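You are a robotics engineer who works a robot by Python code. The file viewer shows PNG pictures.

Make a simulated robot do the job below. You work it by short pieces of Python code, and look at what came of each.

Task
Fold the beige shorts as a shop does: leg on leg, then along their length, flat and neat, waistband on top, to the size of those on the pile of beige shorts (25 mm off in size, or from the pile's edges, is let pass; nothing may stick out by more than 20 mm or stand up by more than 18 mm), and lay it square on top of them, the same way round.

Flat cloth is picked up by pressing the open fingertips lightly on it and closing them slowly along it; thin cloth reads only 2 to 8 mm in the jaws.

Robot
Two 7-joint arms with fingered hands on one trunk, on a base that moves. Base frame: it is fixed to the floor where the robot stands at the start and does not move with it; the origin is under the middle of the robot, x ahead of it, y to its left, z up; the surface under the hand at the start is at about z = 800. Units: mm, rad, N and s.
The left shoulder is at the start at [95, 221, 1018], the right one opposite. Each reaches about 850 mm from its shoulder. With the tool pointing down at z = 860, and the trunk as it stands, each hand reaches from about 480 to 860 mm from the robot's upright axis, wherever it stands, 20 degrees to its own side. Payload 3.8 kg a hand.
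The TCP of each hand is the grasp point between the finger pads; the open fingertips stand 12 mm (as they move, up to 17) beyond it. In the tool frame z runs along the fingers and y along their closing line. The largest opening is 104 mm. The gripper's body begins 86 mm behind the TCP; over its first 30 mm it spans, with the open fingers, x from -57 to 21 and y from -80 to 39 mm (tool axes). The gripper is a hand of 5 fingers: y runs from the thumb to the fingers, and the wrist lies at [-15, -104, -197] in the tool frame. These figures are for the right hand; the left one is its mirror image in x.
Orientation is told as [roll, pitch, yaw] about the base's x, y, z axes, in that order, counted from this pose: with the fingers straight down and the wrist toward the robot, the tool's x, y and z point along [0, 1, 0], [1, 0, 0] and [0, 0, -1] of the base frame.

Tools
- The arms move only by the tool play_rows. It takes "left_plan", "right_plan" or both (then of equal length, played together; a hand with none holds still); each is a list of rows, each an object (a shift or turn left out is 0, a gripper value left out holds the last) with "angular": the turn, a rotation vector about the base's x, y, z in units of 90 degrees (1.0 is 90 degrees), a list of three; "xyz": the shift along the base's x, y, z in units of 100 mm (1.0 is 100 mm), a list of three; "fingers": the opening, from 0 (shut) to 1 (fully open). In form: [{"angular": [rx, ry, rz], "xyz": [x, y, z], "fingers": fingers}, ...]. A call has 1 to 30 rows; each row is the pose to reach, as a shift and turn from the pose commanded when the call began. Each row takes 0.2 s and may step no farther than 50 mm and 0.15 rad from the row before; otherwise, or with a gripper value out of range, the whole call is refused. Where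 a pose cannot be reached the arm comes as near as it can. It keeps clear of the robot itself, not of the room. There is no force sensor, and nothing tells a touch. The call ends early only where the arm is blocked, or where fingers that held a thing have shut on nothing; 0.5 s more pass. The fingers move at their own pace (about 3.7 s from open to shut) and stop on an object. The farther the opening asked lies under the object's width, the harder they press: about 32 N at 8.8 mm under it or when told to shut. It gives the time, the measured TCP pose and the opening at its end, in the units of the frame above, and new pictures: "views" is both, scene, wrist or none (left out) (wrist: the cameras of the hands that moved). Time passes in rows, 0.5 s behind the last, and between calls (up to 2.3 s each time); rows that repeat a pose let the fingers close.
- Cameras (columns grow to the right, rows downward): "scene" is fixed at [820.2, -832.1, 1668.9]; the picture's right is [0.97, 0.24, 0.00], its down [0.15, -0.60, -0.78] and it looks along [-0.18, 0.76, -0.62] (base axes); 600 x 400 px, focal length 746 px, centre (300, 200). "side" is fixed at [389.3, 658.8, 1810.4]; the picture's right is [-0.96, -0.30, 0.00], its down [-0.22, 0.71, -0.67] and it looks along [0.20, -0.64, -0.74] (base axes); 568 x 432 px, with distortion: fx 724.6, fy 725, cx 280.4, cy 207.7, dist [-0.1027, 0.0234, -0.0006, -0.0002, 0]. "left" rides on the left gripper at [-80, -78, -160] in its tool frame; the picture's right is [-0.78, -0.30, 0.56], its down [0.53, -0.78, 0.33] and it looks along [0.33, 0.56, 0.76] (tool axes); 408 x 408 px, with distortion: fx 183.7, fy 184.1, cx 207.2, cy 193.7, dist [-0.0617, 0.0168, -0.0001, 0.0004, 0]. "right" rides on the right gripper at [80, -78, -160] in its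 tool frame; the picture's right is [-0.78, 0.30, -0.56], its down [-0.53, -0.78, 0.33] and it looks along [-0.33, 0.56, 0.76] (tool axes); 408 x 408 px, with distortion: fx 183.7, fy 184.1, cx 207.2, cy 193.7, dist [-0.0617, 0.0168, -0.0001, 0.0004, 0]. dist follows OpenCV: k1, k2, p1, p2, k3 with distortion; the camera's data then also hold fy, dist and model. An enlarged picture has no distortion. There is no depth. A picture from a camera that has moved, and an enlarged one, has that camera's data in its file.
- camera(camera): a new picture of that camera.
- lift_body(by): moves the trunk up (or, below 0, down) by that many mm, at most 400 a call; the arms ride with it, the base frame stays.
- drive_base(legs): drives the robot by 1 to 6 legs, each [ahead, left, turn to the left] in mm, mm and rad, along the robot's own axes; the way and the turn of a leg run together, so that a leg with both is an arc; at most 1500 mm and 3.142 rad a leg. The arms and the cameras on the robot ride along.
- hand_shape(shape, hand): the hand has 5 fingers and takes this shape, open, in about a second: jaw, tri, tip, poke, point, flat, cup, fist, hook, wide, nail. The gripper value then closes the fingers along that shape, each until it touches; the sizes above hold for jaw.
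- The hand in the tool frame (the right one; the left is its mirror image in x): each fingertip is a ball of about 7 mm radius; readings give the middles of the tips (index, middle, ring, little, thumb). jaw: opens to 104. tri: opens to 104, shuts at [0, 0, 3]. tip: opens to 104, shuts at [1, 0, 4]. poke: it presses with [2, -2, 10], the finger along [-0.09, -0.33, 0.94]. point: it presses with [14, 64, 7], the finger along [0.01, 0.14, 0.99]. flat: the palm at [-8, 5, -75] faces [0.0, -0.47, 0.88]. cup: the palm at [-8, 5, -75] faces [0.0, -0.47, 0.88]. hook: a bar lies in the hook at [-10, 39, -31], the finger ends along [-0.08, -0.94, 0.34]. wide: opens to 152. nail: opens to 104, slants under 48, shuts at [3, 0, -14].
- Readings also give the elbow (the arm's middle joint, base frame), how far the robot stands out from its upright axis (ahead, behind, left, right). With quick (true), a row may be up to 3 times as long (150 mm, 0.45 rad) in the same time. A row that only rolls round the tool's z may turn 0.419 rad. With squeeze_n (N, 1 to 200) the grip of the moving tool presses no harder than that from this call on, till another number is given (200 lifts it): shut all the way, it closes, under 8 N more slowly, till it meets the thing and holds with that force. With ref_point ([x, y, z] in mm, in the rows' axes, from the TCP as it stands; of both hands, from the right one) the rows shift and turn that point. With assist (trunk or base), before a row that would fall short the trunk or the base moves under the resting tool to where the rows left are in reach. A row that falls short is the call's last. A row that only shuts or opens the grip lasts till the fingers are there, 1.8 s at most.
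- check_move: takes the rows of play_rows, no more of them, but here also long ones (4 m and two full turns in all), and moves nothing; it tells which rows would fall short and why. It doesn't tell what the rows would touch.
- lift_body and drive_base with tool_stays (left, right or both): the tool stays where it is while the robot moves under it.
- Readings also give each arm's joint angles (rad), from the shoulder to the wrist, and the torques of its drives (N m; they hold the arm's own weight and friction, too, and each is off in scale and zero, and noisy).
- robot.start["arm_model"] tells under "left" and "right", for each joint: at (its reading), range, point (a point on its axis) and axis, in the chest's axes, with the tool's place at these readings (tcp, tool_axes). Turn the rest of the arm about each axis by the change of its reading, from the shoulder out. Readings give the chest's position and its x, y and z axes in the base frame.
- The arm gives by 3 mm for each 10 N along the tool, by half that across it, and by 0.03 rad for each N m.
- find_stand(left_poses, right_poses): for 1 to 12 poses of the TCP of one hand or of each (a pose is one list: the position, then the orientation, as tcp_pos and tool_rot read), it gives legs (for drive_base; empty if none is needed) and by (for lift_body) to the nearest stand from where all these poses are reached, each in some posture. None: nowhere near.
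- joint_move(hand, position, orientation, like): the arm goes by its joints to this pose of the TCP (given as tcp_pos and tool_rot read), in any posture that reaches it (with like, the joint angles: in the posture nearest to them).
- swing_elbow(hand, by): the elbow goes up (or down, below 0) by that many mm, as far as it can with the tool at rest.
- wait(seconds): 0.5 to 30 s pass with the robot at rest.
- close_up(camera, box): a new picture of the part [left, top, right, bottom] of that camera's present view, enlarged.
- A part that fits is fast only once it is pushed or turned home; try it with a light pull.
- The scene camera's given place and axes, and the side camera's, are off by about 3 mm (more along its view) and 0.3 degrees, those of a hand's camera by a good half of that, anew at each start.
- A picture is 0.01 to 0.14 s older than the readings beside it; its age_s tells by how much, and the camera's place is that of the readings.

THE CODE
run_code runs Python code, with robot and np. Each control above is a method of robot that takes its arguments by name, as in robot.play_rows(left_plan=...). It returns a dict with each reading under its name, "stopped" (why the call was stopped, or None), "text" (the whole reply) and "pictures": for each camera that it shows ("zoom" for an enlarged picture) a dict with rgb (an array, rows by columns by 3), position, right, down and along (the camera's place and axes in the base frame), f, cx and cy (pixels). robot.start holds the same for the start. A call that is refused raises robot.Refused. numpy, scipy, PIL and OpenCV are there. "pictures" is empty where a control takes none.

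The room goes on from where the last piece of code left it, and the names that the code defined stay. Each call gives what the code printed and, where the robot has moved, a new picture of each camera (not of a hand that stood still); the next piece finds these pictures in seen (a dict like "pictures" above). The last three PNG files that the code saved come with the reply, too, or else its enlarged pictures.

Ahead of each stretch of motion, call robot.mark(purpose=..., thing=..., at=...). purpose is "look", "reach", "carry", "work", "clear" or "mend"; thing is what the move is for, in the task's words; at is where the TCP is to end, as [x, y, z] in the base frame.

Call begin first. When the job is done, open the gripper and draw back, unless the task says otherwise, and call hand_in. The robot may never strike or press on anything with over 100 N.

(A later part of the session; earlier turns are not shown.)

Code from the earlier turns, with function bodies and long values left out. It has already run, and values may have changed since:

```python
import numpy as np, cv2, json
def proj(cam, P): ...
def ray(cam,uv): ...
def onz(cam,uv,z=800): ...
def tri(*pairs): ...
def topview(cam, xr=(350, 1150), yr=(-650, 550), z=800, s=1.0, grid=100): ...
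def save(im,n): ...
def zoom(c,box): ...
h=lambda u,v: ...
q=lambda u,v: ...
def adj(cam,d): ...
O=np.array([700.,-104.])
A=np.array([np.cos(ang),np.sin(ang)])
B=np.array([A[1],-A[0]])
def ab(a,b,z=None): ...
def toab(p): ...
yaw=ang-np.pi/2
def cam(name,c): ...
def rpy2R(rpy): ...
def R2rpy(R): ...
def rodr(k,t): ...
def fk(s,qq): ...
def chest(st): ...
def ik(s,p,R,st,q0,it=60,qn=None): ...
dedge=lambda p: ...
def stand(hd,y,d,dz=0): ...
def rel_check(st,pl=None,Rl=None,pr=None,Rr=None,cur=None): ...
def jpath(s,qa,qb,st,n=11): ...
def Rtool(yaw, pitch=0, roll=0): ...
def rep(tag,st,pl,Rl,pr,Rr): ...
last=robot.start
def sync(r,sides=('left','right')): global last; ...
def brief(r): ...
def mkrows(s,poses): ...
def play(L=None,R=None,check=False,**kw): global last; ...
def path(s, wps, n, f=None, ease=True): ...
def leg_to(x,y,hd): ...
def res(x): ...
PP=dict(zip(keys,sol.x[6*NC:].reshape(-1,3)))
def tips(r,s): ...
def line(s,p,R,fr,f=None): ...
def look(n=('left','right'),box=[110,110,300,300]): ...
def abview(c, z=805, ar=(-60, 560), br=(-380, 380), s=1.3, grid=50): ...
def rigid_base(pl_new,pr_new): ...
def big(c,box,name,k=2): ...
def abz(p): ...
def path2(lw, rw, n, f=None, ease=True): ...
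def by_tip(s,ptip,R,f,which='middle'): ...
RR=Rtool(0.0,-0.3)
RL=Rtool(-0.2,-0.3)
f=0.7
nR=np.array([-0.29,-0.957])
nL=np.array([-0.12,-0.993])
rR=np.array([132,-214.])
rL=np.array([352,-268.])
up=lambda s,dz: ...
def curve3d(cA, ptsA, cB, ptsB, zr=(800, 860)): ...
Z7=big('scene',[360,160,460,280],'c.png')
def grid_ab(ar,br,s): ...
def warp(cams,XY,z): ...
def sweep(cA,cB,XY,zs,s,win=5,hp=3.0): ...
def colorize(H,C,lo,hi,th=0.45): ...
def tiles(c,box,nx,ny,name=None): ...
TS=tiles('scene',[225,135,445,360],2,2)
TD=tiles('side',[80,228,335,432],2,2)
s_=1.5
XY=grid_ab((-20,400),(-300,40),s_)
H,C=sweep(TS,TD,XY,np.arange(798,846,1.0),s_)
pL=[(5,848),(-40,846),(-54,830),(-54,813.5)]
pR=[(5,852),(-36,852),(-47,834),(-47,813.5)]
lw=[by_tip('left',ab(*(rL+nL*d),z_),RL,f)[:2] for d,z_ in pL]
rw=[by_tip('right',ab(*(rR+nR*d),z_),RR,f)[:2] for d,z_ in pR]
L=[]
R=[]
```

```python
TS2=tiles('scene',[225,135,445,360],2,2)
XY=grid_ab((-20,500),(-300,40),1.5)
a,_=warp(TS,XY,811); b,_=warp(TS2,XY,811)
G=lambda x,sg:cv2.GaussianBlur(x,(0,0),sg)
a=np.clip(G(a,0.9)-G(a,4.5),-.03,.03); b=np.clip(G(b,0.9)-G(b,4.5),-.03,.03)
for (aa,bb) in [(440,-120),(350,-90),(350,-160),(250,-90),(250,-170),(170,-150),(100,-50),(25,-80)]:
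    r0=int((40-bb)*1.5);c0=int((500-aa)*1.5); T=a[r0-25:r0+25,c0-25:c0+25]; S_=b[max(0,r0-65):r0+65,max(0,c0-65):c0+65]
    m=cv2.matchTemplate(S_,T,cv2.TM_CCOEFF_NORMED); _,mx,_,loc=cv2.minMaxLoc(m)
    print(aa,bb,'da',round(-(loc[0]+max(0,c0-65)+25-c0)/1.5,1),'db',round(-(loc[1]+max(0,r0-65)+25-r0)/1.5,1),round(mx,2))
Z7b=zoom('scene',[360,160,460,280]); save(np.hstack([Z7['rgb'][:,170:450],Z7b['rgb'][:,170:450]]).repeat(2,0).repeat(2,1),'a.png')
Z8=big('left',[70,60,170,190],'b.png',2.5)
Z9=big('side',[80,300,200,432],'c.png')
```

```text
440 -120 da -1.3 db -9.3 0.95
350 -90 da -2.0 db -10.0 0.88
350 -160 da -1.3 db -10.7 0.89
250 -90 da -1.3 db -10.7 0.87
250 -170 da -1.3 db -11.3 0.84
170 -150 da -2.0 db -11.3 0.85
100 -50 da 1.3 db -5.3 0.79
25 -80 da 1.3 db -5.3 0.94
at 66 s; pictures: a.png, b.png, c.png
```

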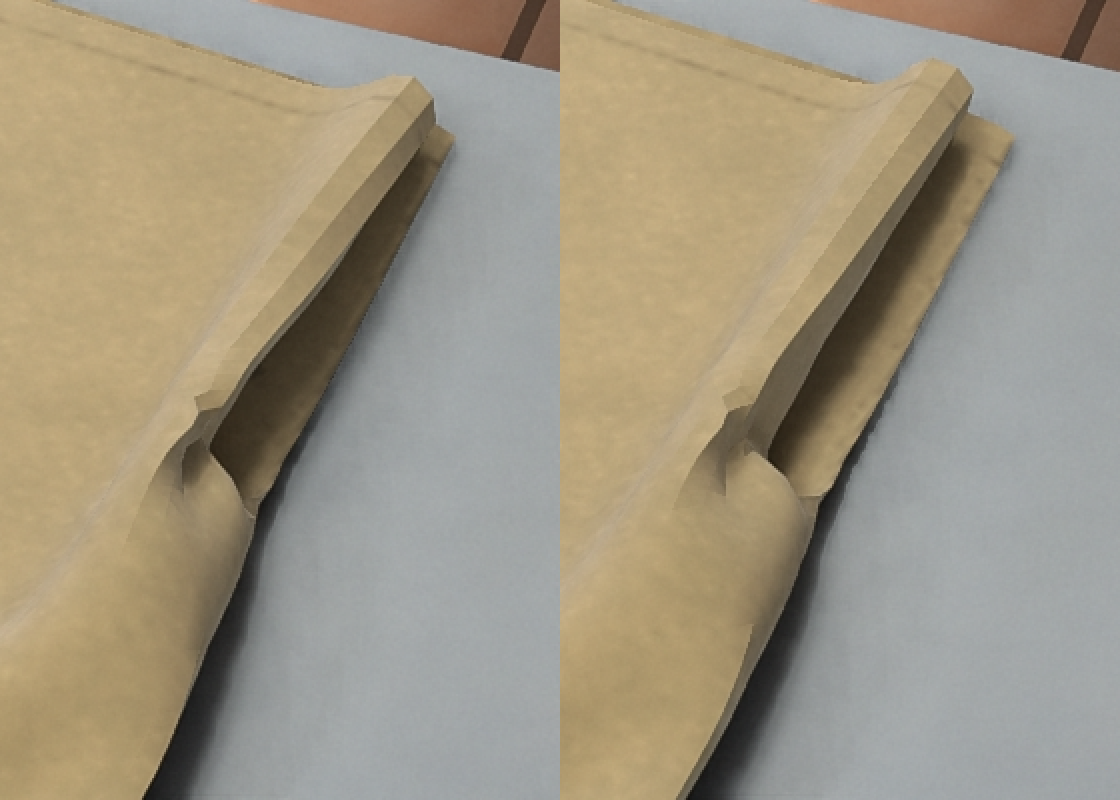

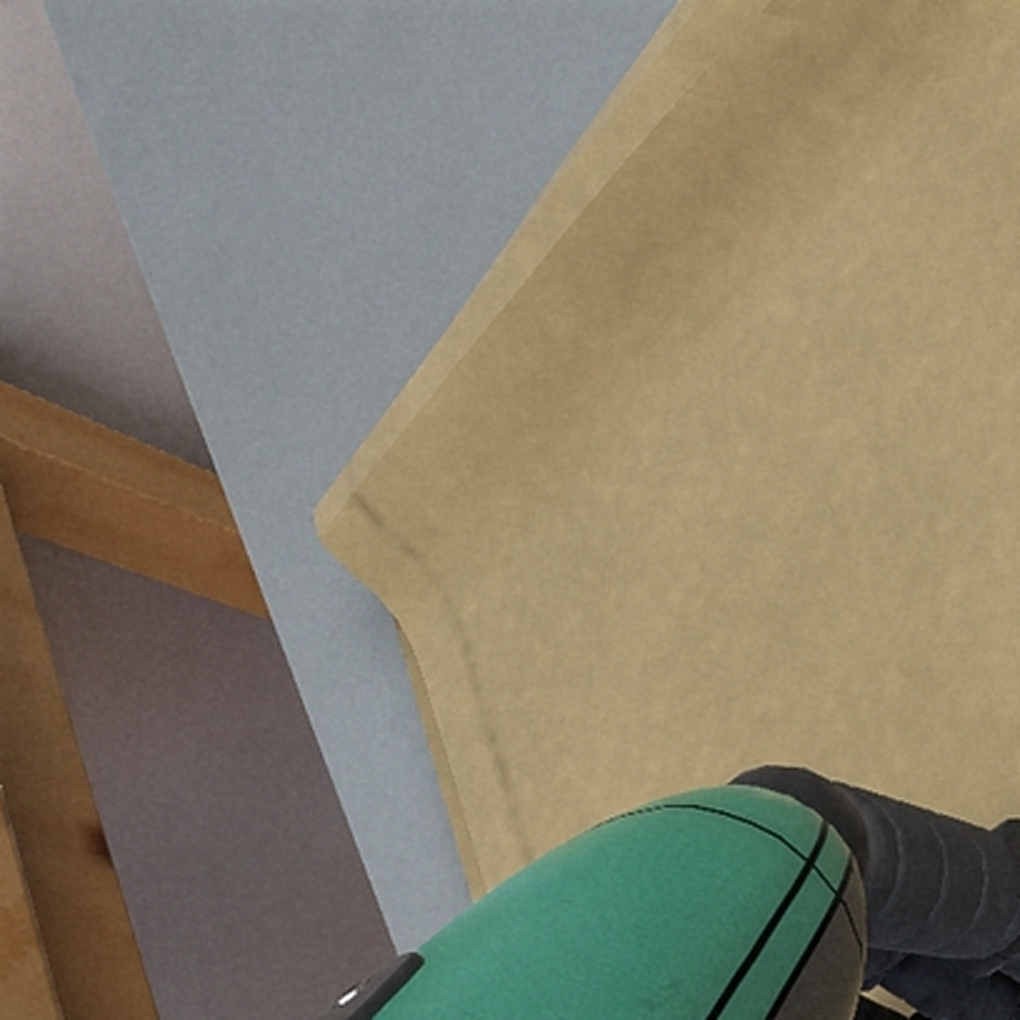

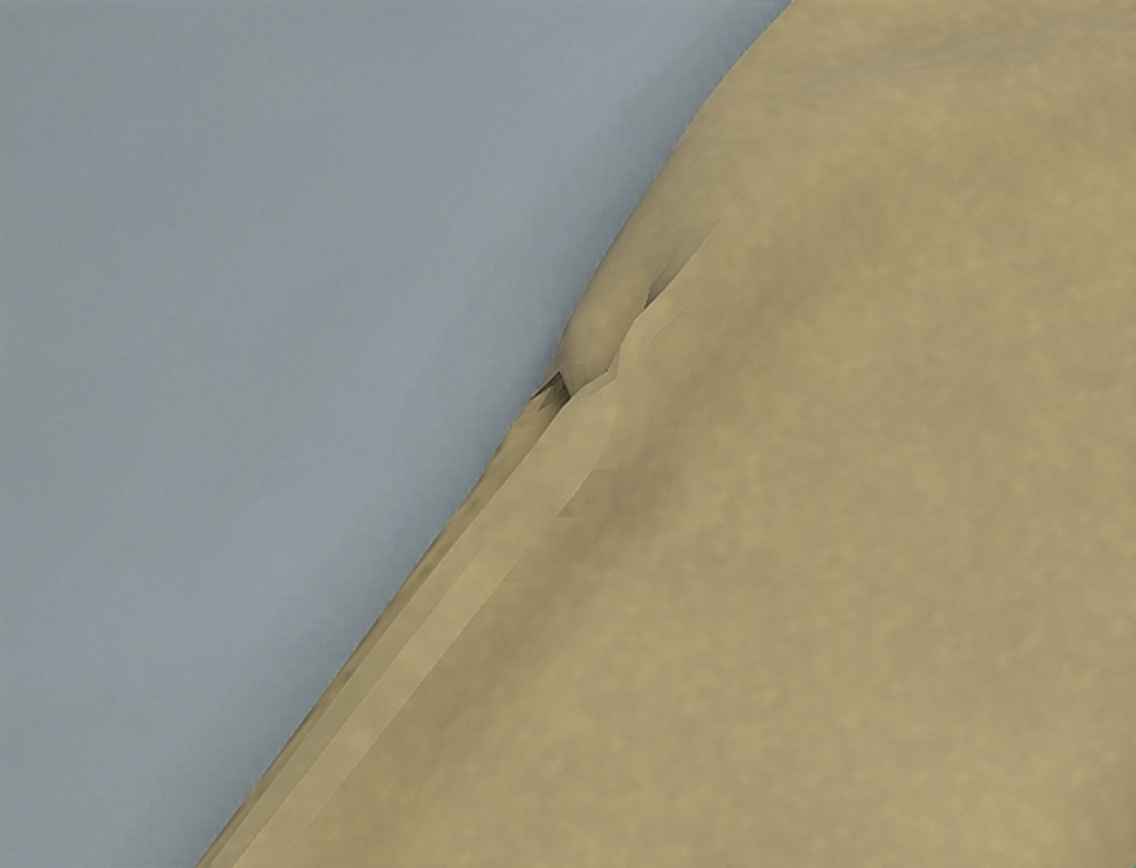

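```python
L=[];R=[]
for d in (37,41,46,50,53):
    L.append(by_tip('left',ab(*(rL+nL*(-54+d)),810.5),RL,f)); R.append(by_tip('right',ab(*(rR+nR*(-47+d-(d-35)*0.25)),810.5),RR,f))
r=play(L,R)
Z1=big('scene',[200,100,500,370],'a.png')
Z3=big('left',[150,80,408,338],'b.png')
Z5=big('right',[20,80,280,340],'c.png')
```

```text
t 67.2 stopped None base [1.4, 130.6, -0.41] chest [50.6, 109.4, 1029.6] out [550.0, 370.0, 580.0, 340.0]
left [503.6, 307.9, 829.1] [-0.002, 0.297, -0.204] w 71.8 cmd-meas [ 0.9 -0.4 -2. ] q [1.669, 1.822, -1.272, 2.349, 1.436, -1.344, 0.766] elb [248.7, 580.0, 1034.9]
   tips [[-5.7, 42.1, 3.8], [10.2, 43.4, 4.3], [27.6, 44.1, 1.7], [42.8, 45.0, -13.4], [-0.2, -44.6, 3.3]] tq [4.59, 1.06, 5.88, -0.33, -0.3, 0.18, 0.1]
right [490.4, 94.5, 828.4] [0.0, 0.299, 0.002] w 73.1 cmd-meas [ 1.1  0.7 -1.3] q [1.969, 0.014, -1.573, 1.529, 1.349, -1.419, 1.127] elb [275.0, -201.1, 1043.9]
   tips [[5.9, 43.1, 4.2], [-10.8, 43.0, 3.0], [-27.9, 43.9, 0.6], [-43.1, 41.5, -12.0], [-0.3, -44.5, 3.1]] tq [15.8, 0.37, 7.59, -1.06, -0.11, 0.0, -0.03]
at 67 s; pictures: scene, right, left, side, a.png, b.png, c.png
```

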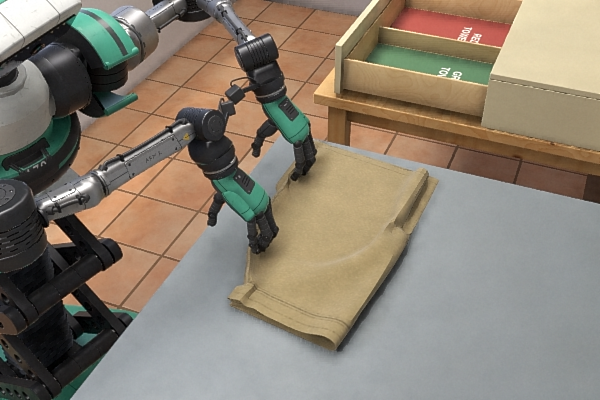

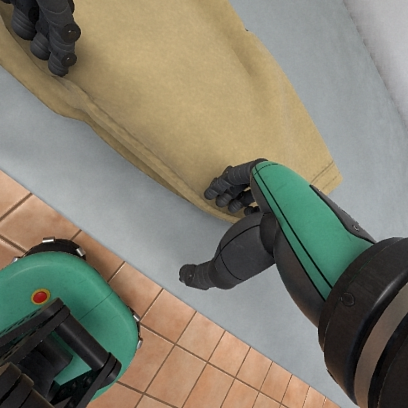

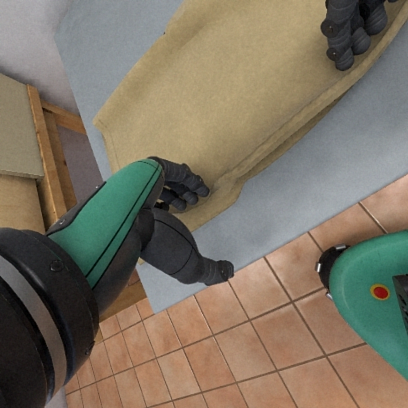

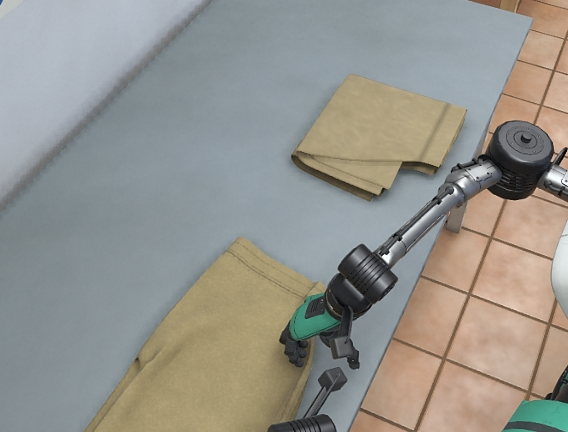

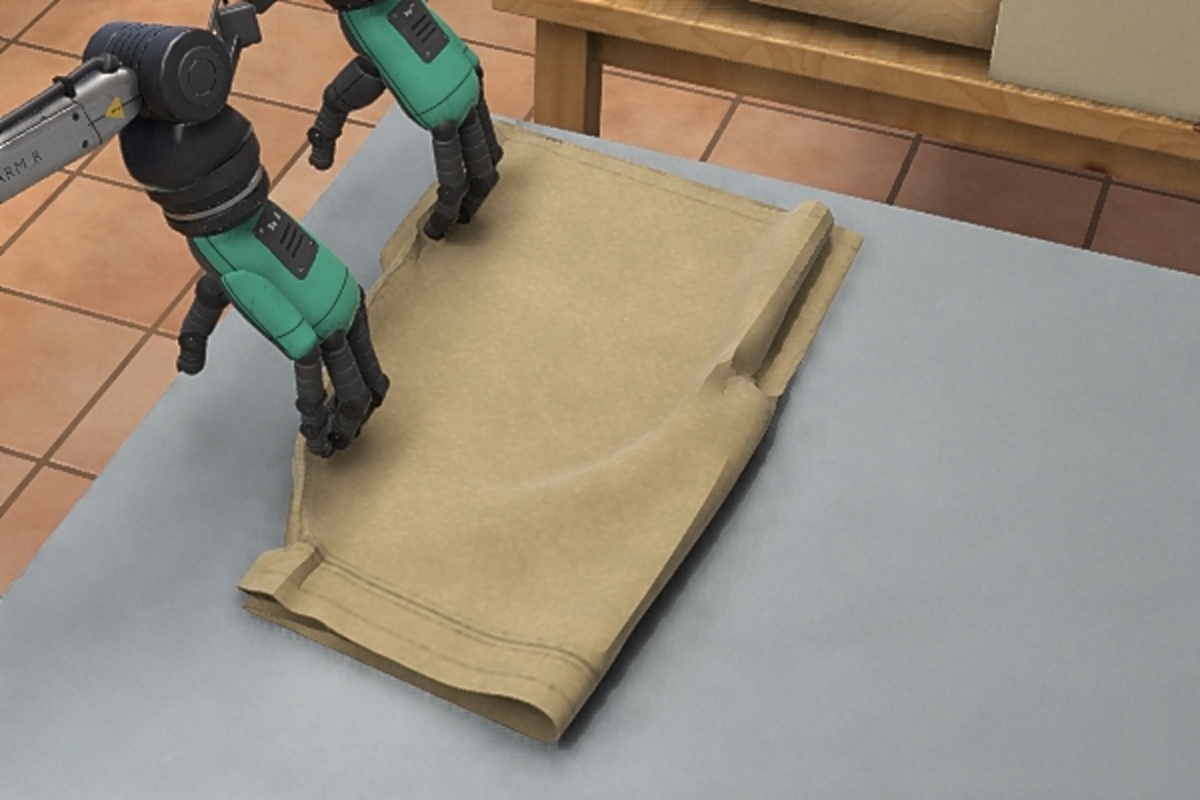

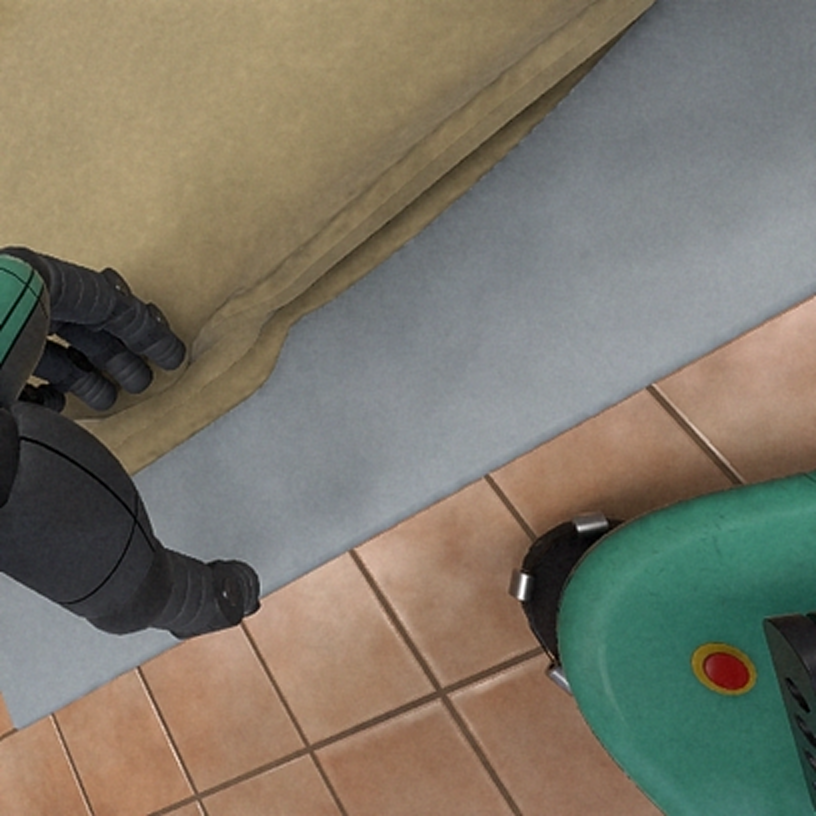

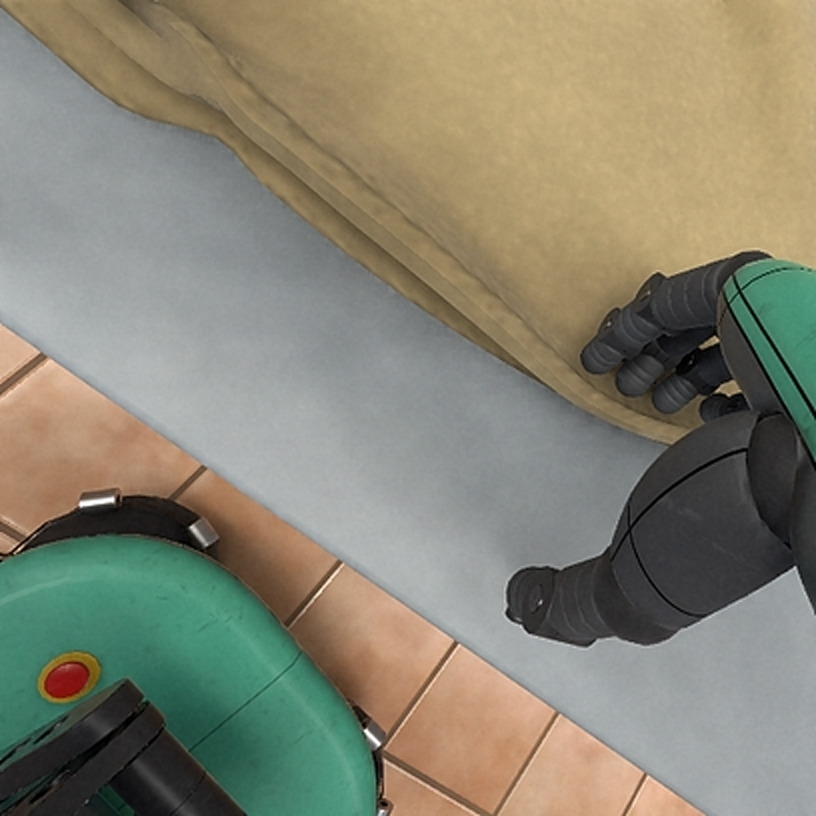

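```python
L=[];R=[]
for dl,dr,z_ in ((2,4,810.5),(5,6,810.5),(8,8,811),(12,11,814),(17,15,815),(22,20,815),(27,24,815),(30,26,815)):
    L.append(by_tip('left',ab(*(rL+nL*(-1+dl)),z_),RL,f)); R.append(by_tip('right',ab(*(rR+nR*(1.5+dr)),z_),RR,f))
t=play(L,R,check=True)
r=play(L,R)
Z1=big('scene',[200,100,500,370],'a.png')
Z3=big('left',[150,80,408,338],'b.png')
Z5=big('right',[20,80,280,340],'c.png')
```

```text
every row is in reach
left fingertips at the last pose, as now bent (base frame): [[512.0, 299.0, 816.0], [515.0, 316.0, 816.0], [520.0, 332.0, 819.0], [528.0, 345.0, 832.0], [431.0, 321.0, 843.0]]
right fingertips at the last pose, as now bent (base frame): [[505.0, 101.0, 816.0], [505.0, 84.0, 817.0], [507.0, 67.0, 820.0], [508.0, 53.0, 832.0], [421.0, 95.0, 843.0]]
t 69.1 stopped None base [1.4, 130.6, -0.41] chest [50.2, 109.5, 1030.1] out [520.0, 370.0, 580.0, 340.0]
left [473.8, 312.7, 832.8] [-0.004, 0.297, -0.202] w 72.0 cmd-meas [ 1.1 -0.  -1.2] q [1.73, 1.916, -1.311, 2.45, 1.457, -1.353, 0.771] elb [220.9, 585.9, 1036.0]
   tips [[-5.7, 42.1, 3.8], [11.1, 44.4, 4.1], [27.6, 44.1, 1.7], [42.8, 45.0, -13.4], [-0.2, -44.6, 3.3]] tq [3.36, 0.36, 5.68, -0.9, -0.23, 0.35, 0.01]
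right [464.3, 94.9, 833.0] [0.002, 0.299, 0.002] w 73.4 cmd-meas [ 1.2  0.3 -1.4] q [1.974, 0.058, -1.56, 1.644, 1.346, -1.447, 1.197] elb [270.0, -212.0, 1047.0]
   tips [[5.9, 43.1, 4.2], [-11.0, 43.0, 3.7], [-27.9, 43.9, 0.6], [-43.1, 41.5, -12.0], [-0.3, -44.5, 3.1]] tq [15.08, 1.16, 7.71, -0.99, -0.28, 0.11, 0.03]
at 69 s; pictures: scene, right, left, side, a.png, b.png, c.png
```

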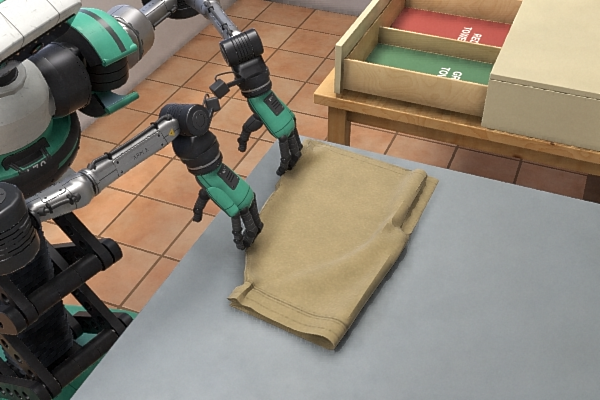

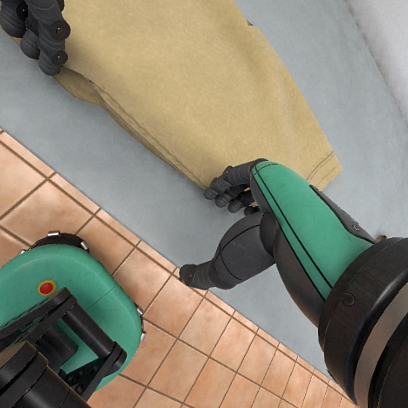

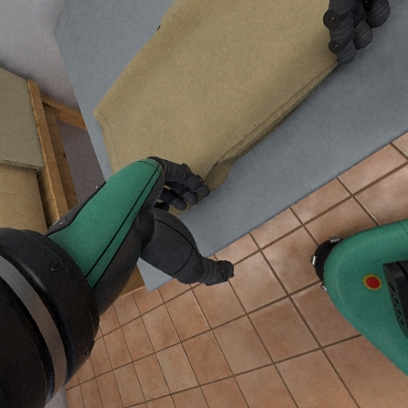

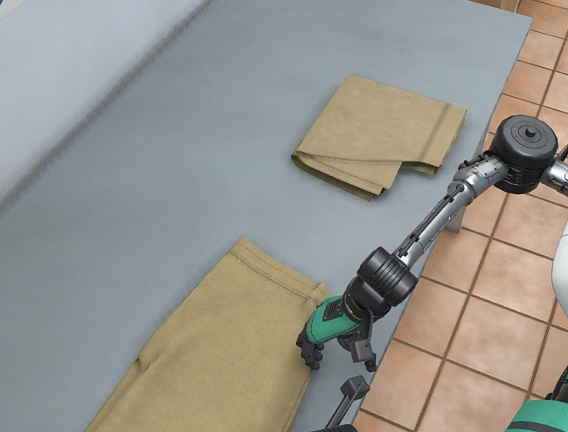

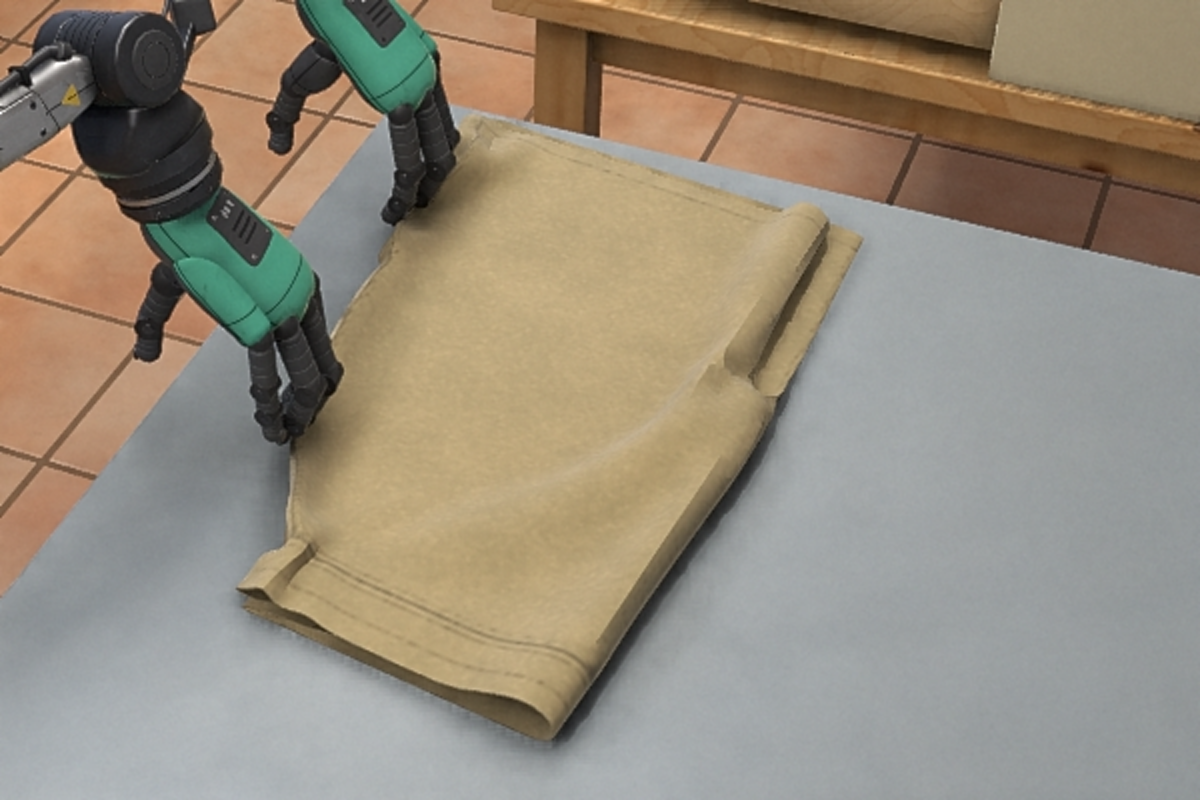

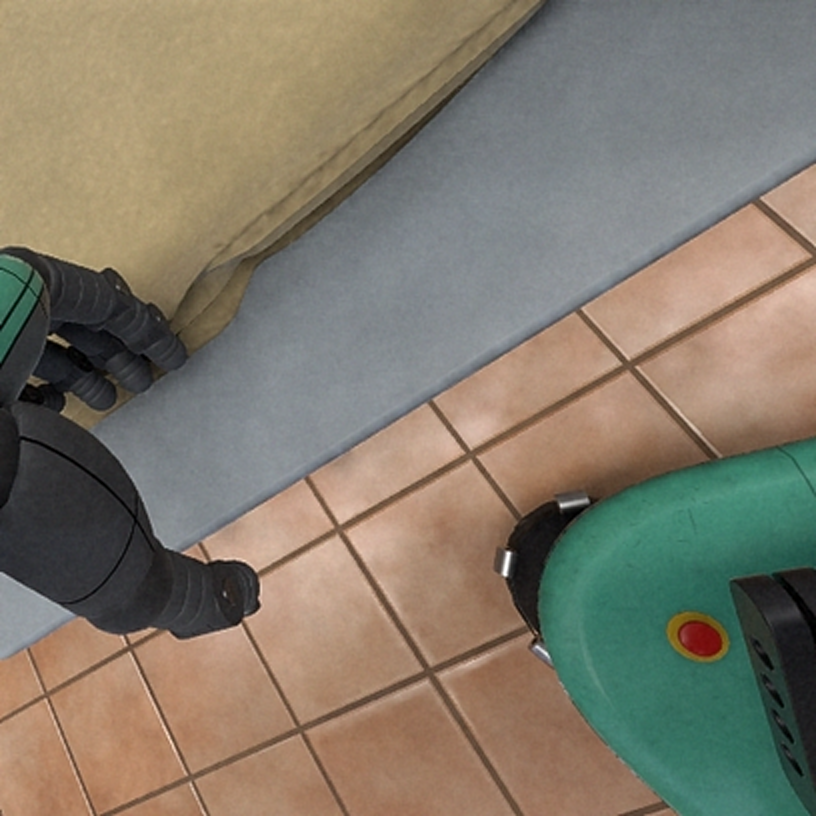

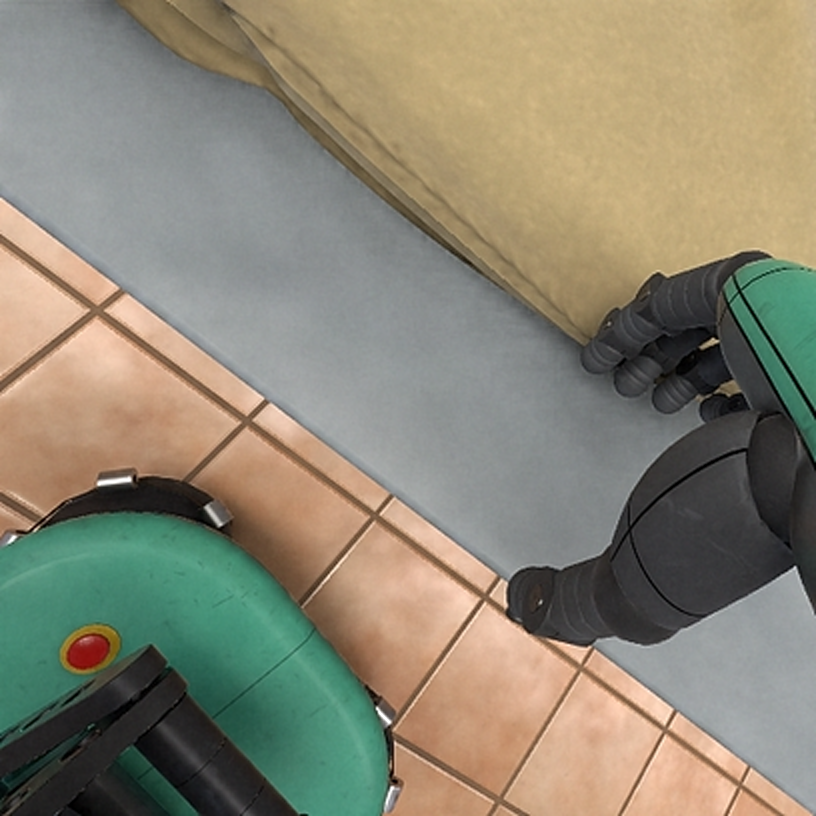

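```python
kw=dict(ar=(-40,520),br=(-360,60),s=1.6)
Z2=zoom('side',[70,220,350,432])
save(np.hstack([abview(cam('scene',Z1),z=811,**kw),abview(cam('side',Z2),z=811,**kw)]),'a.png')
Z7=big('scene',[350,160,450,280],'b.png')
Z8=big('left',[170,110,290,220],'c.png',2.5)
```

```text
at 69 s; pictures: a.png, b.png, c.png
```

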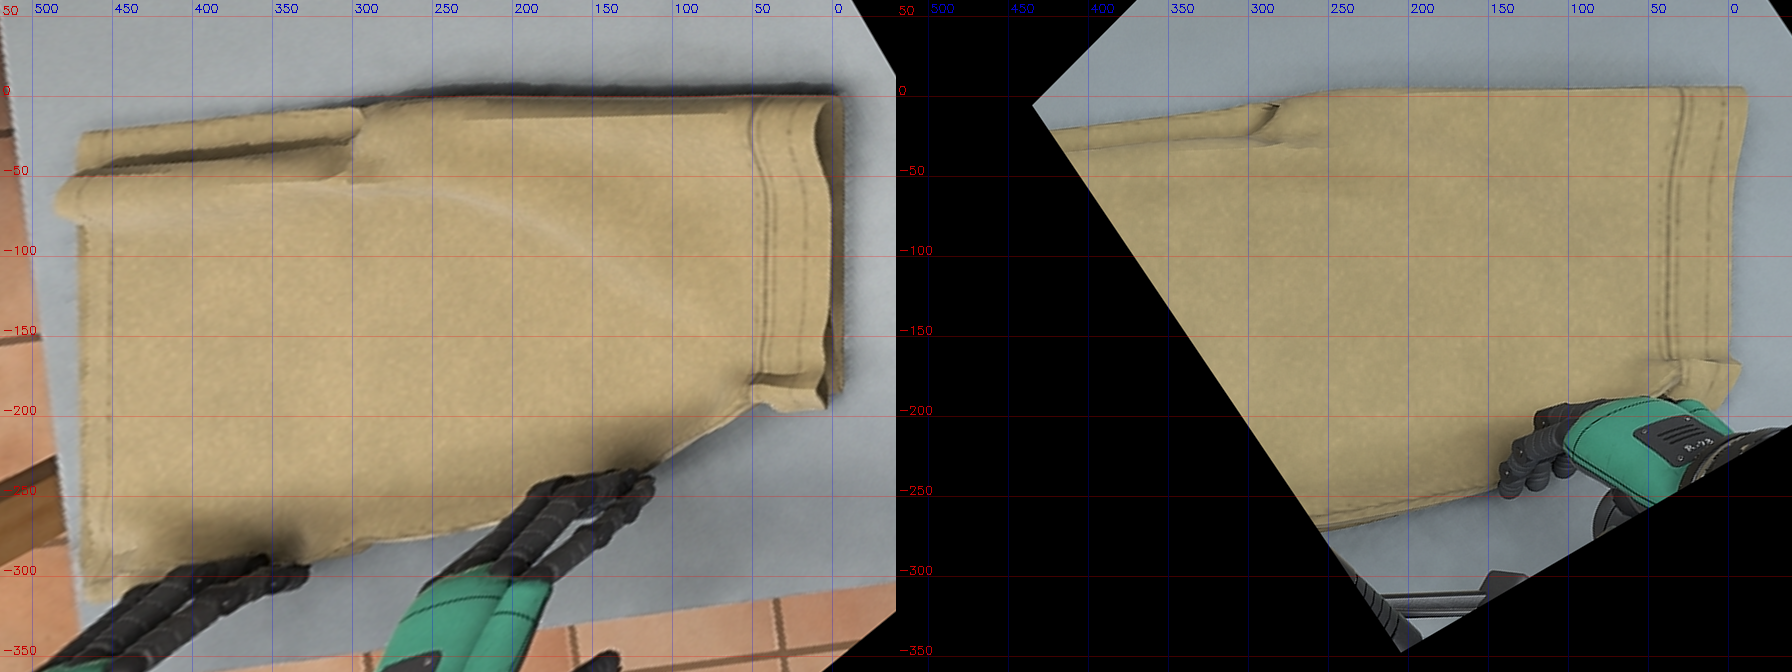

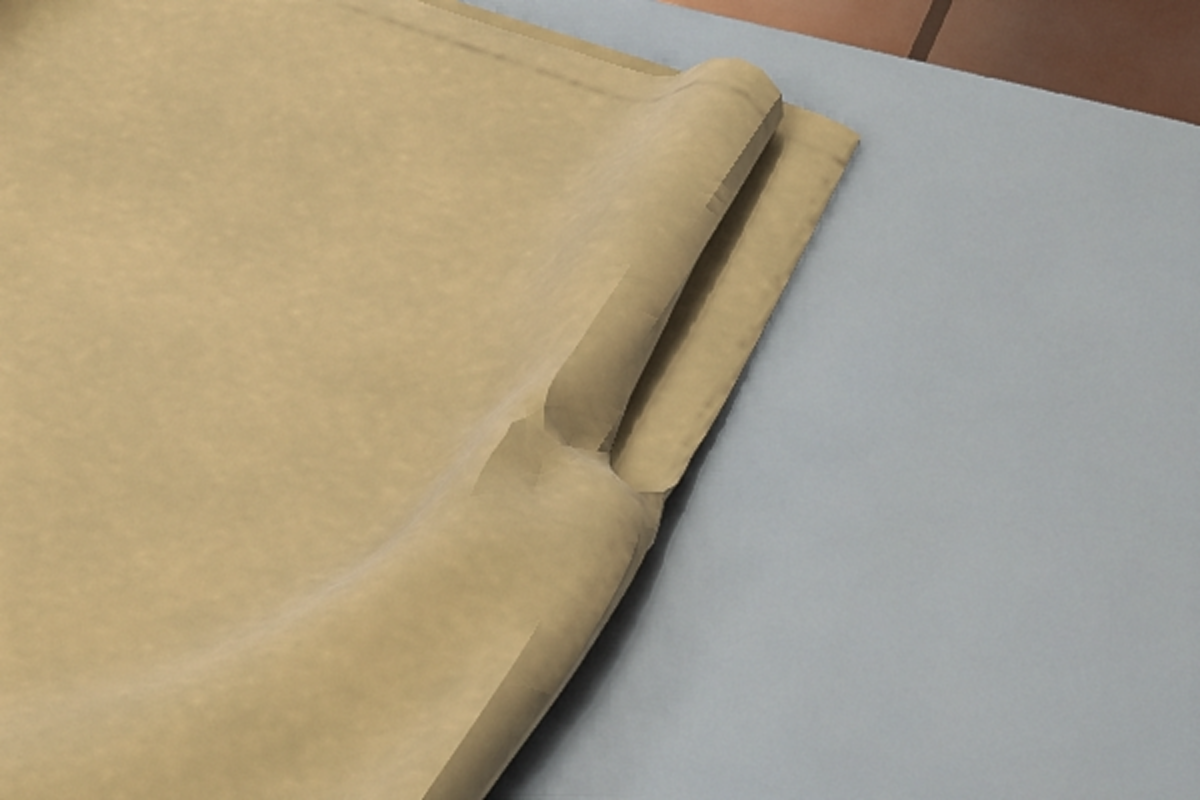

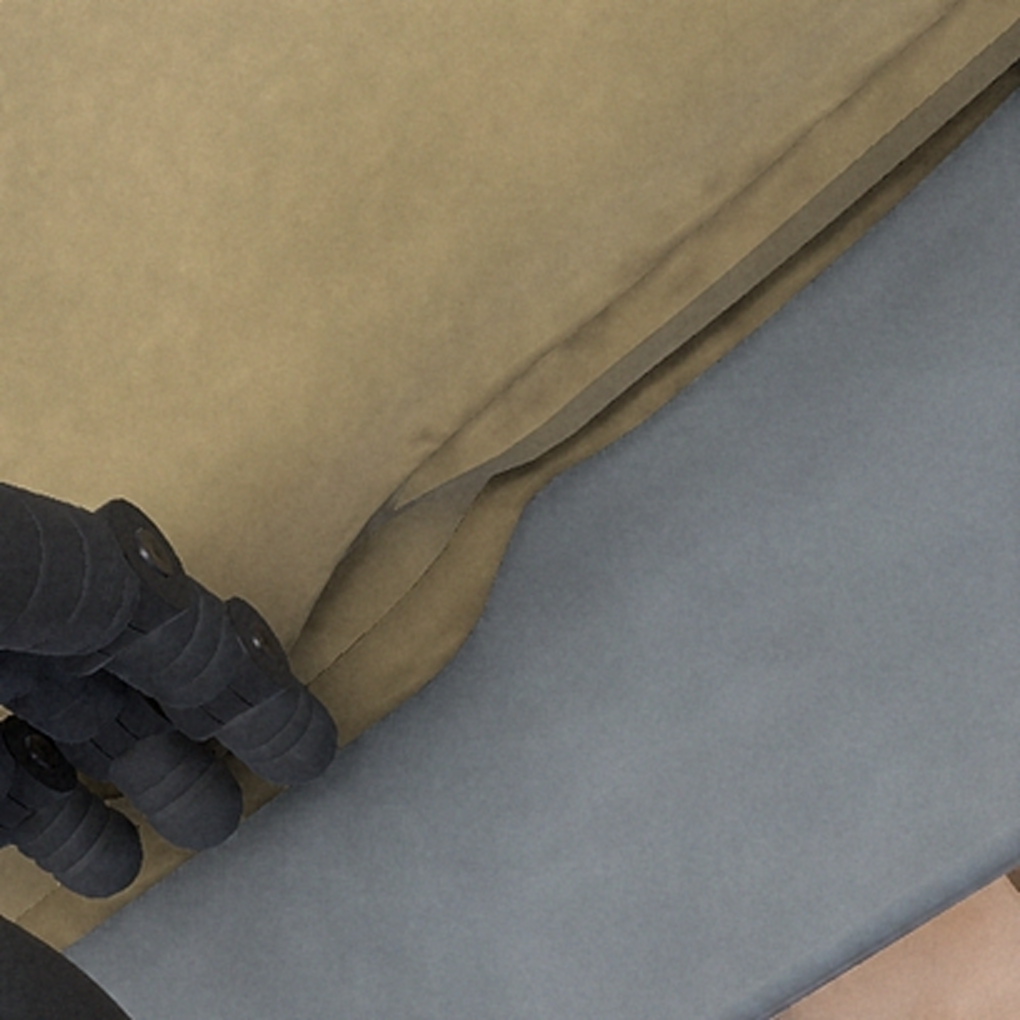

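```python
pa=np.radians(-8.9); U=np.array([np.cos(pa),np.sin(pa)]); V=np.array([-U[1],U[0]])
def uv_(u,v,z): return np.r_[u*U+v*V,z]
def touv(p): return np.array([np.asarray(p)[:2]@U,np.asarray(p)[:2]@V,p[2]]).round(1)
for k in PP:
    if k[0]=='p': print(k,touv(PP[k]))
qnL=np.array(last['left_joint angles']); qnR=np.array(last['right_joint angles'])
def seq(st,items):
    global qnL,qnR
    for tag,pl,Rl,pr,Rr in items:
        a=ik('left',pl,Rl,st,qnL); b=ik('right',pr,Rr,st,qnR); qnL,qnR=a[0],b[0]
        print(tag,'| L',round(a[1]),a[0],a[2][3].round(0),'| R',round(b[1]),b[0],b[2][3].round(0))
yl=yaw+0.08
cur=(1.4,130.6,-0.41,0)
seq(cur,[('pre',ab(256,-266,860),Rtool(yl,0.14),ab(170,-110,890),Rtool(yaw,-0.2))])
S3=(90,50,np.radians(15),0); print('d',dedge(S3))
mid=ab(256,-135)
def pair(c,th,z,half=118,pl=0.7,pr=-0.6):
    d=np.array([np.cos(th),np.sin(th)])
    return np.r_[c-half*d,z],Rtool(th+0.08,pl),np.r_[c+half*d,z],Rtool(th,pr)
seq(S3,[('pre',ab(256,-266,860),Rtool(yl,0.14),ab(170,-110,890),Rtool(yaw,-0.2)),
 ('hover',ab(256,-266,850),Rtool(yl,0.14),ab(256,-8,850),Rtool(yaw,-0.14)),
 ('grip',ab(256,-252,813),Rtool(yl,0.38),ab(256,-22,813),Rtool(yaw,-0.38)),
 ('lift',*pair(mid,yaw,950,pl=0.6,pr=-0.5)),('lift2',*pair(mid,yaw,1120)),
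 ('turn',*pair(mid+[-40,-10],yaw-0.5,1120)),('turn2',*pair(np.array([560,170]),np.radians(-75),1120))])
for S4 in [stand(-9,-345,290)]:
    print(S4)
    th=pa-np.pi/2
    seq(S4,[('high',*pair(uv_(400,-365,0)[:2],th,1110)),('mid',*pair(uv_(550,-365,0)[:2],th,985)),('end',*pair(uv_(696,-365,0)[:2],th,858))])
```

```text
p_leg_top [ 511.3 -221.3  823.3]
p_leg_2 [ 523.5 -202.8  820. ]
p_leg_bot [ 536.4 -194.5  803.7]
p_fold_top [ 708.6 -234.4  829.4]
p_w_top [ 443.5 -320.5  824.8]
p_fold_bot [ 720.2 -234.6  813. ]
p_w_bot [ 451.1 -306.2  810.7]
p_w_right [ 442.5 -510.3  828.2]
pre | L 26 [ 1.69  1.63 -1.25  2.48  1.08 -1.31  1.11] [ 305.  559. 1025.] | R 11 [ 2.06 -0.37 -1.57  0.69  1.37 -1.36  0.97] [ 290.  -90. 1066.]
d 313.12341152379724
pre | L 0 [ 1.71  0.96 -1.32  2.44  0.93 -1.28  1.04] [250. 553. 993.] | R 0 [ 2.2   0.66 -1.69  1.85  1.4  -1.65  1.72] [ 509. -227. 1095.]
hover | L 0 [ 1.67  0.96 -1.33  2.44  0.89 -1.28  1.04] [249. 552. 986.] | R 0 [ 1.98  0.36 -1.61  1.26  1.16 -1.54  1.45] [ 532. -138. 1047.]
grip | L 5 [ 1.32  1.   -1.28  2.48  0.38 -1.12  1.1 ] [218. 552. 930.] | R 0 [ 1.91  0.32 -1.57  1.09  1.33 -1.53  1.33] [ 533. -127. 1027.]
lift | L 30 [ 1.84  1.04 -1.3   2.48  0.76 -1.09  1.14] [ 230.  562. 1020.] | R 0 [ 2.14  0.16 -1.56  0.7   1.57 -1.73  1.09] [ 517.  -82. 1094.]
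lift2 | L 0 [ 2.02  0.97 -0.96  2.41  1.03 -1.26  1.06] [ 240.  555. 1061.] | R 46 [ 2.41 -0.11 -1.49  0.1   1.57 -1.98  0.79] [ 461.  -15. 1165.]
turn | L 0 [ 1.54  1.16 -0.55  2.22  1.76 -0.88  0.14] [185. 575. 999.] | R 59 [ 2.46 -0.1  -2.54  0.06  2.58 -1.98  1.14] [ 473.  -28. 1157.]
turn2 | L 0 [ 1.38  0.67 -0.22  1.76  2.04 -1.45 -0.44] [291. 515. 932.] | R 174 [ 2.5  -0.13 -2.54  0.06  2.59 -1.98  1.59] [ 465.  -23. 1167.]
(np.float64(48.0463090563743), -345, np.float64(-0.15707963267948966), 0)
high | L 0 [ 1.11  0.71  0.15  2.42  2.1  -1.37  0.04] [383.  23. 888.] | R 354 [ 2.61 -0.13 -2.54  0.06  2.59 -1.98  1.41] [ 343. -560. 1193.]
mid | L 0 [ 0.85  0.68 -0.09  2.09  1.95 -1.32 -0.58] [347.  16. 838.] | R 222 [ 2.21 -0.09 -2.54  0.06  2.54 -1.98  1.5 ] [ 393. -579. 1089.]
end | L 0 [ 1.01  0.49 -0.33  1.42  1.87 -1.38 -1.1 ] [385. -45. 836.] | R 88 [ 2.01 -0.08 -2.54  0.06  2.5  -1.98  1.63] [ 401. -584. 1032.]
at 69 s; pictures: none, as the robot has not moved
```

```python
for dz in (150,250):
    qnL=np.array(last['left_joint angles']); qnR=np.array(last['right_joint angles'])
    S3=(120,60,np.radians(10),dz); print('dz',dz,'d',dedge(S3))
    seq(S3,[('hover',ab(256,-266,850),Rtool(yl,0.14),ab(256,-8,850),Rtool(yaw,-0.14)),
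     ('grip',ab(256,-252,813),Rtool(yl,0.38),ab(256,-22,813),Rtool(yaw,-0.38)),
     ('lift',*pair(mid,yaw,950,pl=0.5,pr=-0.35)),('lift2',*pair(mid+[10,0],yaw-0.2,1110,pl=0.6,pr=-0.3)),
     ('turn',*pair(mid+[-20,-10],yaw-0.6,1110,pl=0.6,pr=-0.3)),('turn2',*pair(np.array([600,150]),np.radians(-79),1110,pl=0.6,pr=-0.3))])
    for S4 in [stand(-9,-345,290,dz),stand(-25,-250,280,dz)]:
        print(S4)
        seq(S4,[('high',*pair(uv_(410,-365,0)[:2],th,1080,pl=0.6,pr=-0.3)),('mid',*pair(uv_(550,-365,0)[:2],th,985,pl=0.65,pr=-0.45)),('end',*pair(uv_(696,-365,0)[:2],th,858))])
```

```text
dz 150 d 285.15950629800443
hover | L 0 [ 1.02  1.07 -1.3   2.48  0.25 -1.15  1.11] [ 245.  553. 1049.] | R 0 [ 1.63  0.26 -1.53  1.26  0.84 -1.44  1.53] [ 537. -139. 1097.]
grip | L 0 [ 0.58  1.03 -1.12  2.38 -0.28 -0.92  1.21] [ 193.  538. 1006.] | R 0 [ 1.56  0.2  -1.47  1.05  1.02 -1.39  1.35] [ 532. -122. 1081.]
lift | L 54 [ 1.35  1.16 -1.47  2.48  0.13 -0.91  1.31] [ 254.  568. 1098.] | R 0 [ 1.89  0.26 -1.58  1.17  1.3  -1.51  1.39] [ 546. -136. 1172.]
lift2 | L 36 [ 1.89  1.41 -1.31  2.48  1.2  -0.7   0.69] [ 200.  587. 1177.] | R 0 [ 2.24  0.24 -1.67  1.1   1.54 -1.7   1.48] [ 528. -134. 1269.]
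turn | L 0 [ 1.61  1.59 -1.14  2.4   2.07 -0.47 -0.4 ] [ 147.  586. 1175.] | R 0 [ 2.38  0.42 -1.78  1.46  1.72 -1.79  2.03] [ 511. -191. 1297.]
turn2 | L 0 [ 0.94  0.83 -0.22  1.93  2.03 -1.33 -0.72] [ 279.  527. 1023.] | R 0 [ 2.54  0.57 -1.88  1.77  1.96 -1.85  2.64] [ 483. -236. 1322.]
(np.float64(48.0463090563743), -345, np.float64(-0.15707963267948966), 150)
high | L 25 [ 0.39  0.73  0.18  2.48  2.   -1.38 -0.55] [255.  47. 957.] | R 0 [ 2.88  0.86 -1.96  2.46  2.23 -1.73  2.97] [ 197. -799. 1340.]
mid | L 0 [ 0.49  0.68 -0.13  2.07  1.86 -1.26 -0.94] [275.  26. 948.] | R 0 [ 2.18  0.92 -1.77  2.14  1.68 -1.69  2.77] [ 265. -820. 1222.]
end | L 0 [ 0.86  0.38 -0.32  1.16  1.82 -1.39 -1.47] [360. -69. 950.] | R 0 [ 1.66  0.7  -1.52  1.5   1.38 -1.5   2.37] [ 316. -779. 1117.]
(np.float64(73.90956306446697), -250, np.float64(-0.4363323129985824), 150)
high | L 76 [ 0.47  0.61  0.15  2.48  1.84 -1.45 -0.34] [387.  37. 940.] | R 0 [ 2.54  0.94 -1.72  2.38  1.97 -1.88  2.68] [ 117. -755. 1286.]
mid | L 0 [ 0.13  0.66  0.14  2.34  1.68 -1.1  -0.78] [322.  80. 939.] | R 0 [ 2.14  0.77 -1.75  1.96  1.63 -1.66  2.46] [ 193. -750. 1224.]
end | L 0 [ 0.51  0.46 -0.06  1.55  1.74 -1.22 -1.32] [382.  -8. 917.] | R 0 [ 1.69  0.42 -1.54  1.19  1.39 -1.49  2.07] [ 277. -689. 1117.]
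dz 250 d 285.15950629800443
hover | L 0 [ 0.76  0.98 -1.29  2.24 -0.02 -0.97  1.14] [ 225.  533. 1104.] | R 0 [ 1.37  0.17 -1.4   1.06  0.59 -1.31  1.47] [ 511. -116. 1131.]
grip | L 0 [ 0.38  0.87 -1.05  2.07 -0.54 -0.71  1.29] [ 168.  503. 1062.] | R 0 [ 1.35  0.06 -1.32  0.76  0.79 -1.24  1.24] [ 503.  -85. 1127.]
lift | L 0 [ 0.33  1.02 -0.88  2.46 -0.39 -0.86  1.17] [ 157.  532. 1097.] | R 0 [ 1.64  0.23 -1.49  1.11  1.06 -1.43  1.38] [ 538. -130. 1202.]
lift2 | L 38 [ 1.33  1.45 -1.24  2.48  0.54 -0.41  0.95] [ 185.  587. 1243.] | R 0 [ 2.06  0.3  -1.66  1.24  1.4  -1.6   1.59] [ 542. -149. 1317.]
turn | L 0 [ 1.29  1.59 -1.18  2.39  2.15 -0.24 -0.76] [ 149.  587. 1265.] | R 0 [ 2.18  0.47 -1.79  1.58  1.55 -1.68  2.13] [ 530. -200. 1345.]
turn2 | L 0 [ 0.68  0.81 -0.2   1.93  1.98 -1.26 -0.95] [ 240.  517. 1088.] | R 0 [ 2.34  0.6  -1.9   1.89  1.78 -1.72  2.75] [ 508. -241. 1374.]
(np.float64(48.0463090563743), -345, np.float64(-0.15707963267948966), 250)
high | L 14 [-0.04  0.7   0.19  2.48  1.87 -1.27 -0.94] [ 160.   56. 1052.] | R 19 [ 2.9   0.58 -2.33  2.48  2.11 -1.34  2.97] [ 235. -742. 1476.]
mid | L 0 [ 0.35  0.61 -0.18  1.92  1.81 -1.24 -1.21] [ 242.   13. 1027.] | R 0 [ 1.77  0.92 -1.64  2.13  1.36 -1.66  2.79] [ 270. -822. 1244.]
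end | L 0 [ 0.92  0.25 -0.29  0.74  1.75 -1.43 -1.8 ] [ 372. -108. 1051.] | R 0 [ 1.35  0.61 -1.33  1.35  1.14 -1.43  2.29] [ 307. -755. 1146.]
(np.float64(73.90956306446697), -250, np.float64(-0.4363323129985824), 250)
high | L 61 [-0.14  0.43  0.21  2.48  1.73 -1.33 -0.93] [ 229.   61. 1018.] | R 1 [ 2.28  0.95 -1.83  2.48  1.66 -1.76  2.78] [ 138. -767. 1338.]
mid | L 0 [ 0.    0.54  0.06  2.18  1.65 -1.07 -1.11] [ 277.   68. 1022.] | R 0 [ 1.81  0.77 -1.67  1.95  1.35 -1.61  2.48] [ 198. -753. 1250.]
end | L 0 [ 0.52  0.35 -0.06  1.24  1.73 -1.25 -1.62] [ 376.  -38. 1006.] | R 0 [ 1.44  0.32 -1.4   1.01  1.16 -1.4   1.98] [ 277. -660. 1153.]
at 69 s; pictures: none, as the robot has not moved
```

```python
robot.mark(purpose='reach',thing='beige shorts, both long edges at the second fold',at=[float(v) for v in ab(256,-8,815)])
r=robot.lift_body(by=180); sync(r); brief(r)
S3=(100,55,np.radians(10))
r=robot.drive_base(legs=[leg_to(*S3)],tool_stays='both'); sync(r); brief(r); print(r['text'][:300])
Z1=big('scene',[200,100,500,370],'a.png')
```

```text
t 72.0 stopped None base [1.5, 130.5, -0.41] chest [-10.2, 136.1, 1222.0] out [520.0, 370.0, 580.0, 340.0]
left [474.4, 312.2, 1012.1] [-0.002, 0.299, -0.199] w 72.0 cmd-meas [0. 0. 0.] q [0.906, 1.71, -0.831, 2.248, 1.396, -1.274, 0.826] elb [229.2, 592.2, 1247.1]
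   tips [[-5.7, 42.1, 3.8], [11.1, 44.4, 4.1], [27.6, 44.1, 1.7], [42.8, 45.0, -13.4], [-0.2, -44.6, 3.3]] tq [6.79, 5.83, 6.06, -0.82, -0.23, 0.36, 0.04]
right [465.0, 94.5, 1012.0] [0.0, 0.299, 0.0] w 73.4 cmd-meas [0. 0. 0.] q [1.367, -0.033, -1.234, 1.412, 0.949, -1.639, 0.888] elb [211.9, -161.1, 1149.0]
   tips [[5.9, 43.1, 4.2], [-11.0, 43.0, 3.7], [-27.9, 43.9, 0.6], [-43.1, 41.5, -12.0], [-0.3, -44.5, 3.1]] tq [16.78, -2.42, 6.76, 2.69, -0.19, 0.19, 0.06]
t 77.4 stopped None base [95.9, 55.1, 0.174] chest [87.7, 55.2, 1221.3] out [500.0, 360.0, 540.0, 400.0]
left [475.2, 311.0, 1013.0] [0.002, 0.295, -0.204] w 72.0 cmd-meas [0. 0. 0.] q [1.042, 1.026, -0.862, 2.136, 1.211, -1.585, 0.569] elb [197.8, 540.1, 1137.9]
   tips [[-5.7, 42.1, 3.8], [11.1, 44.4, 4.1], [27.6, 44.1, 1.7], [42.8, 45.0, -13.4], [-0.2, -44.6, 3.3]] tq [10.73, 2.23, 6.17, 1.59, -0.33, 0.44, 0.1]
right [465.1, 92.7, 1012.5] [0.005, 0.297, 0.004] w 73.4 cmd-meas [0. 0. 0.] q [1.173, 0.499, -1.101, 2.154, 0.953, -1.983, 1.525] elb [427.0, -228.9, 1109.2]
   tips [[5.9, 43.1, 4.2], [-11.0, 43.0, 3.7], [-27.9, 43.9, 0.6], [-43.1, 41.5, -12.0], [-0.3, -44.5, 3.1]] tq [13.57, -0.66, 6.17, 1.49, -0.33, 0.0, 0.02]
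time: 77.4
left_tcp_pos: [475.2, 311.0, 1013.0]
left_tool_rot: [0.002, 0.295, -0.204]
left_gripper_width: 72.0
left_shape: jaw
left_fingertips: [[-5.7, 42.1, 3.8], [11.1, 44.4, 4.1], [27.6, 44.1, 1.7], [42.8, 45.0, -13.4], [-0.2, -44.6, 3.3]]
left_joint angles: [1.042, 1.026, -0.862, 2.136, 1.211, -
at 77 s; pictures: scene, right, left, side, a.png
```

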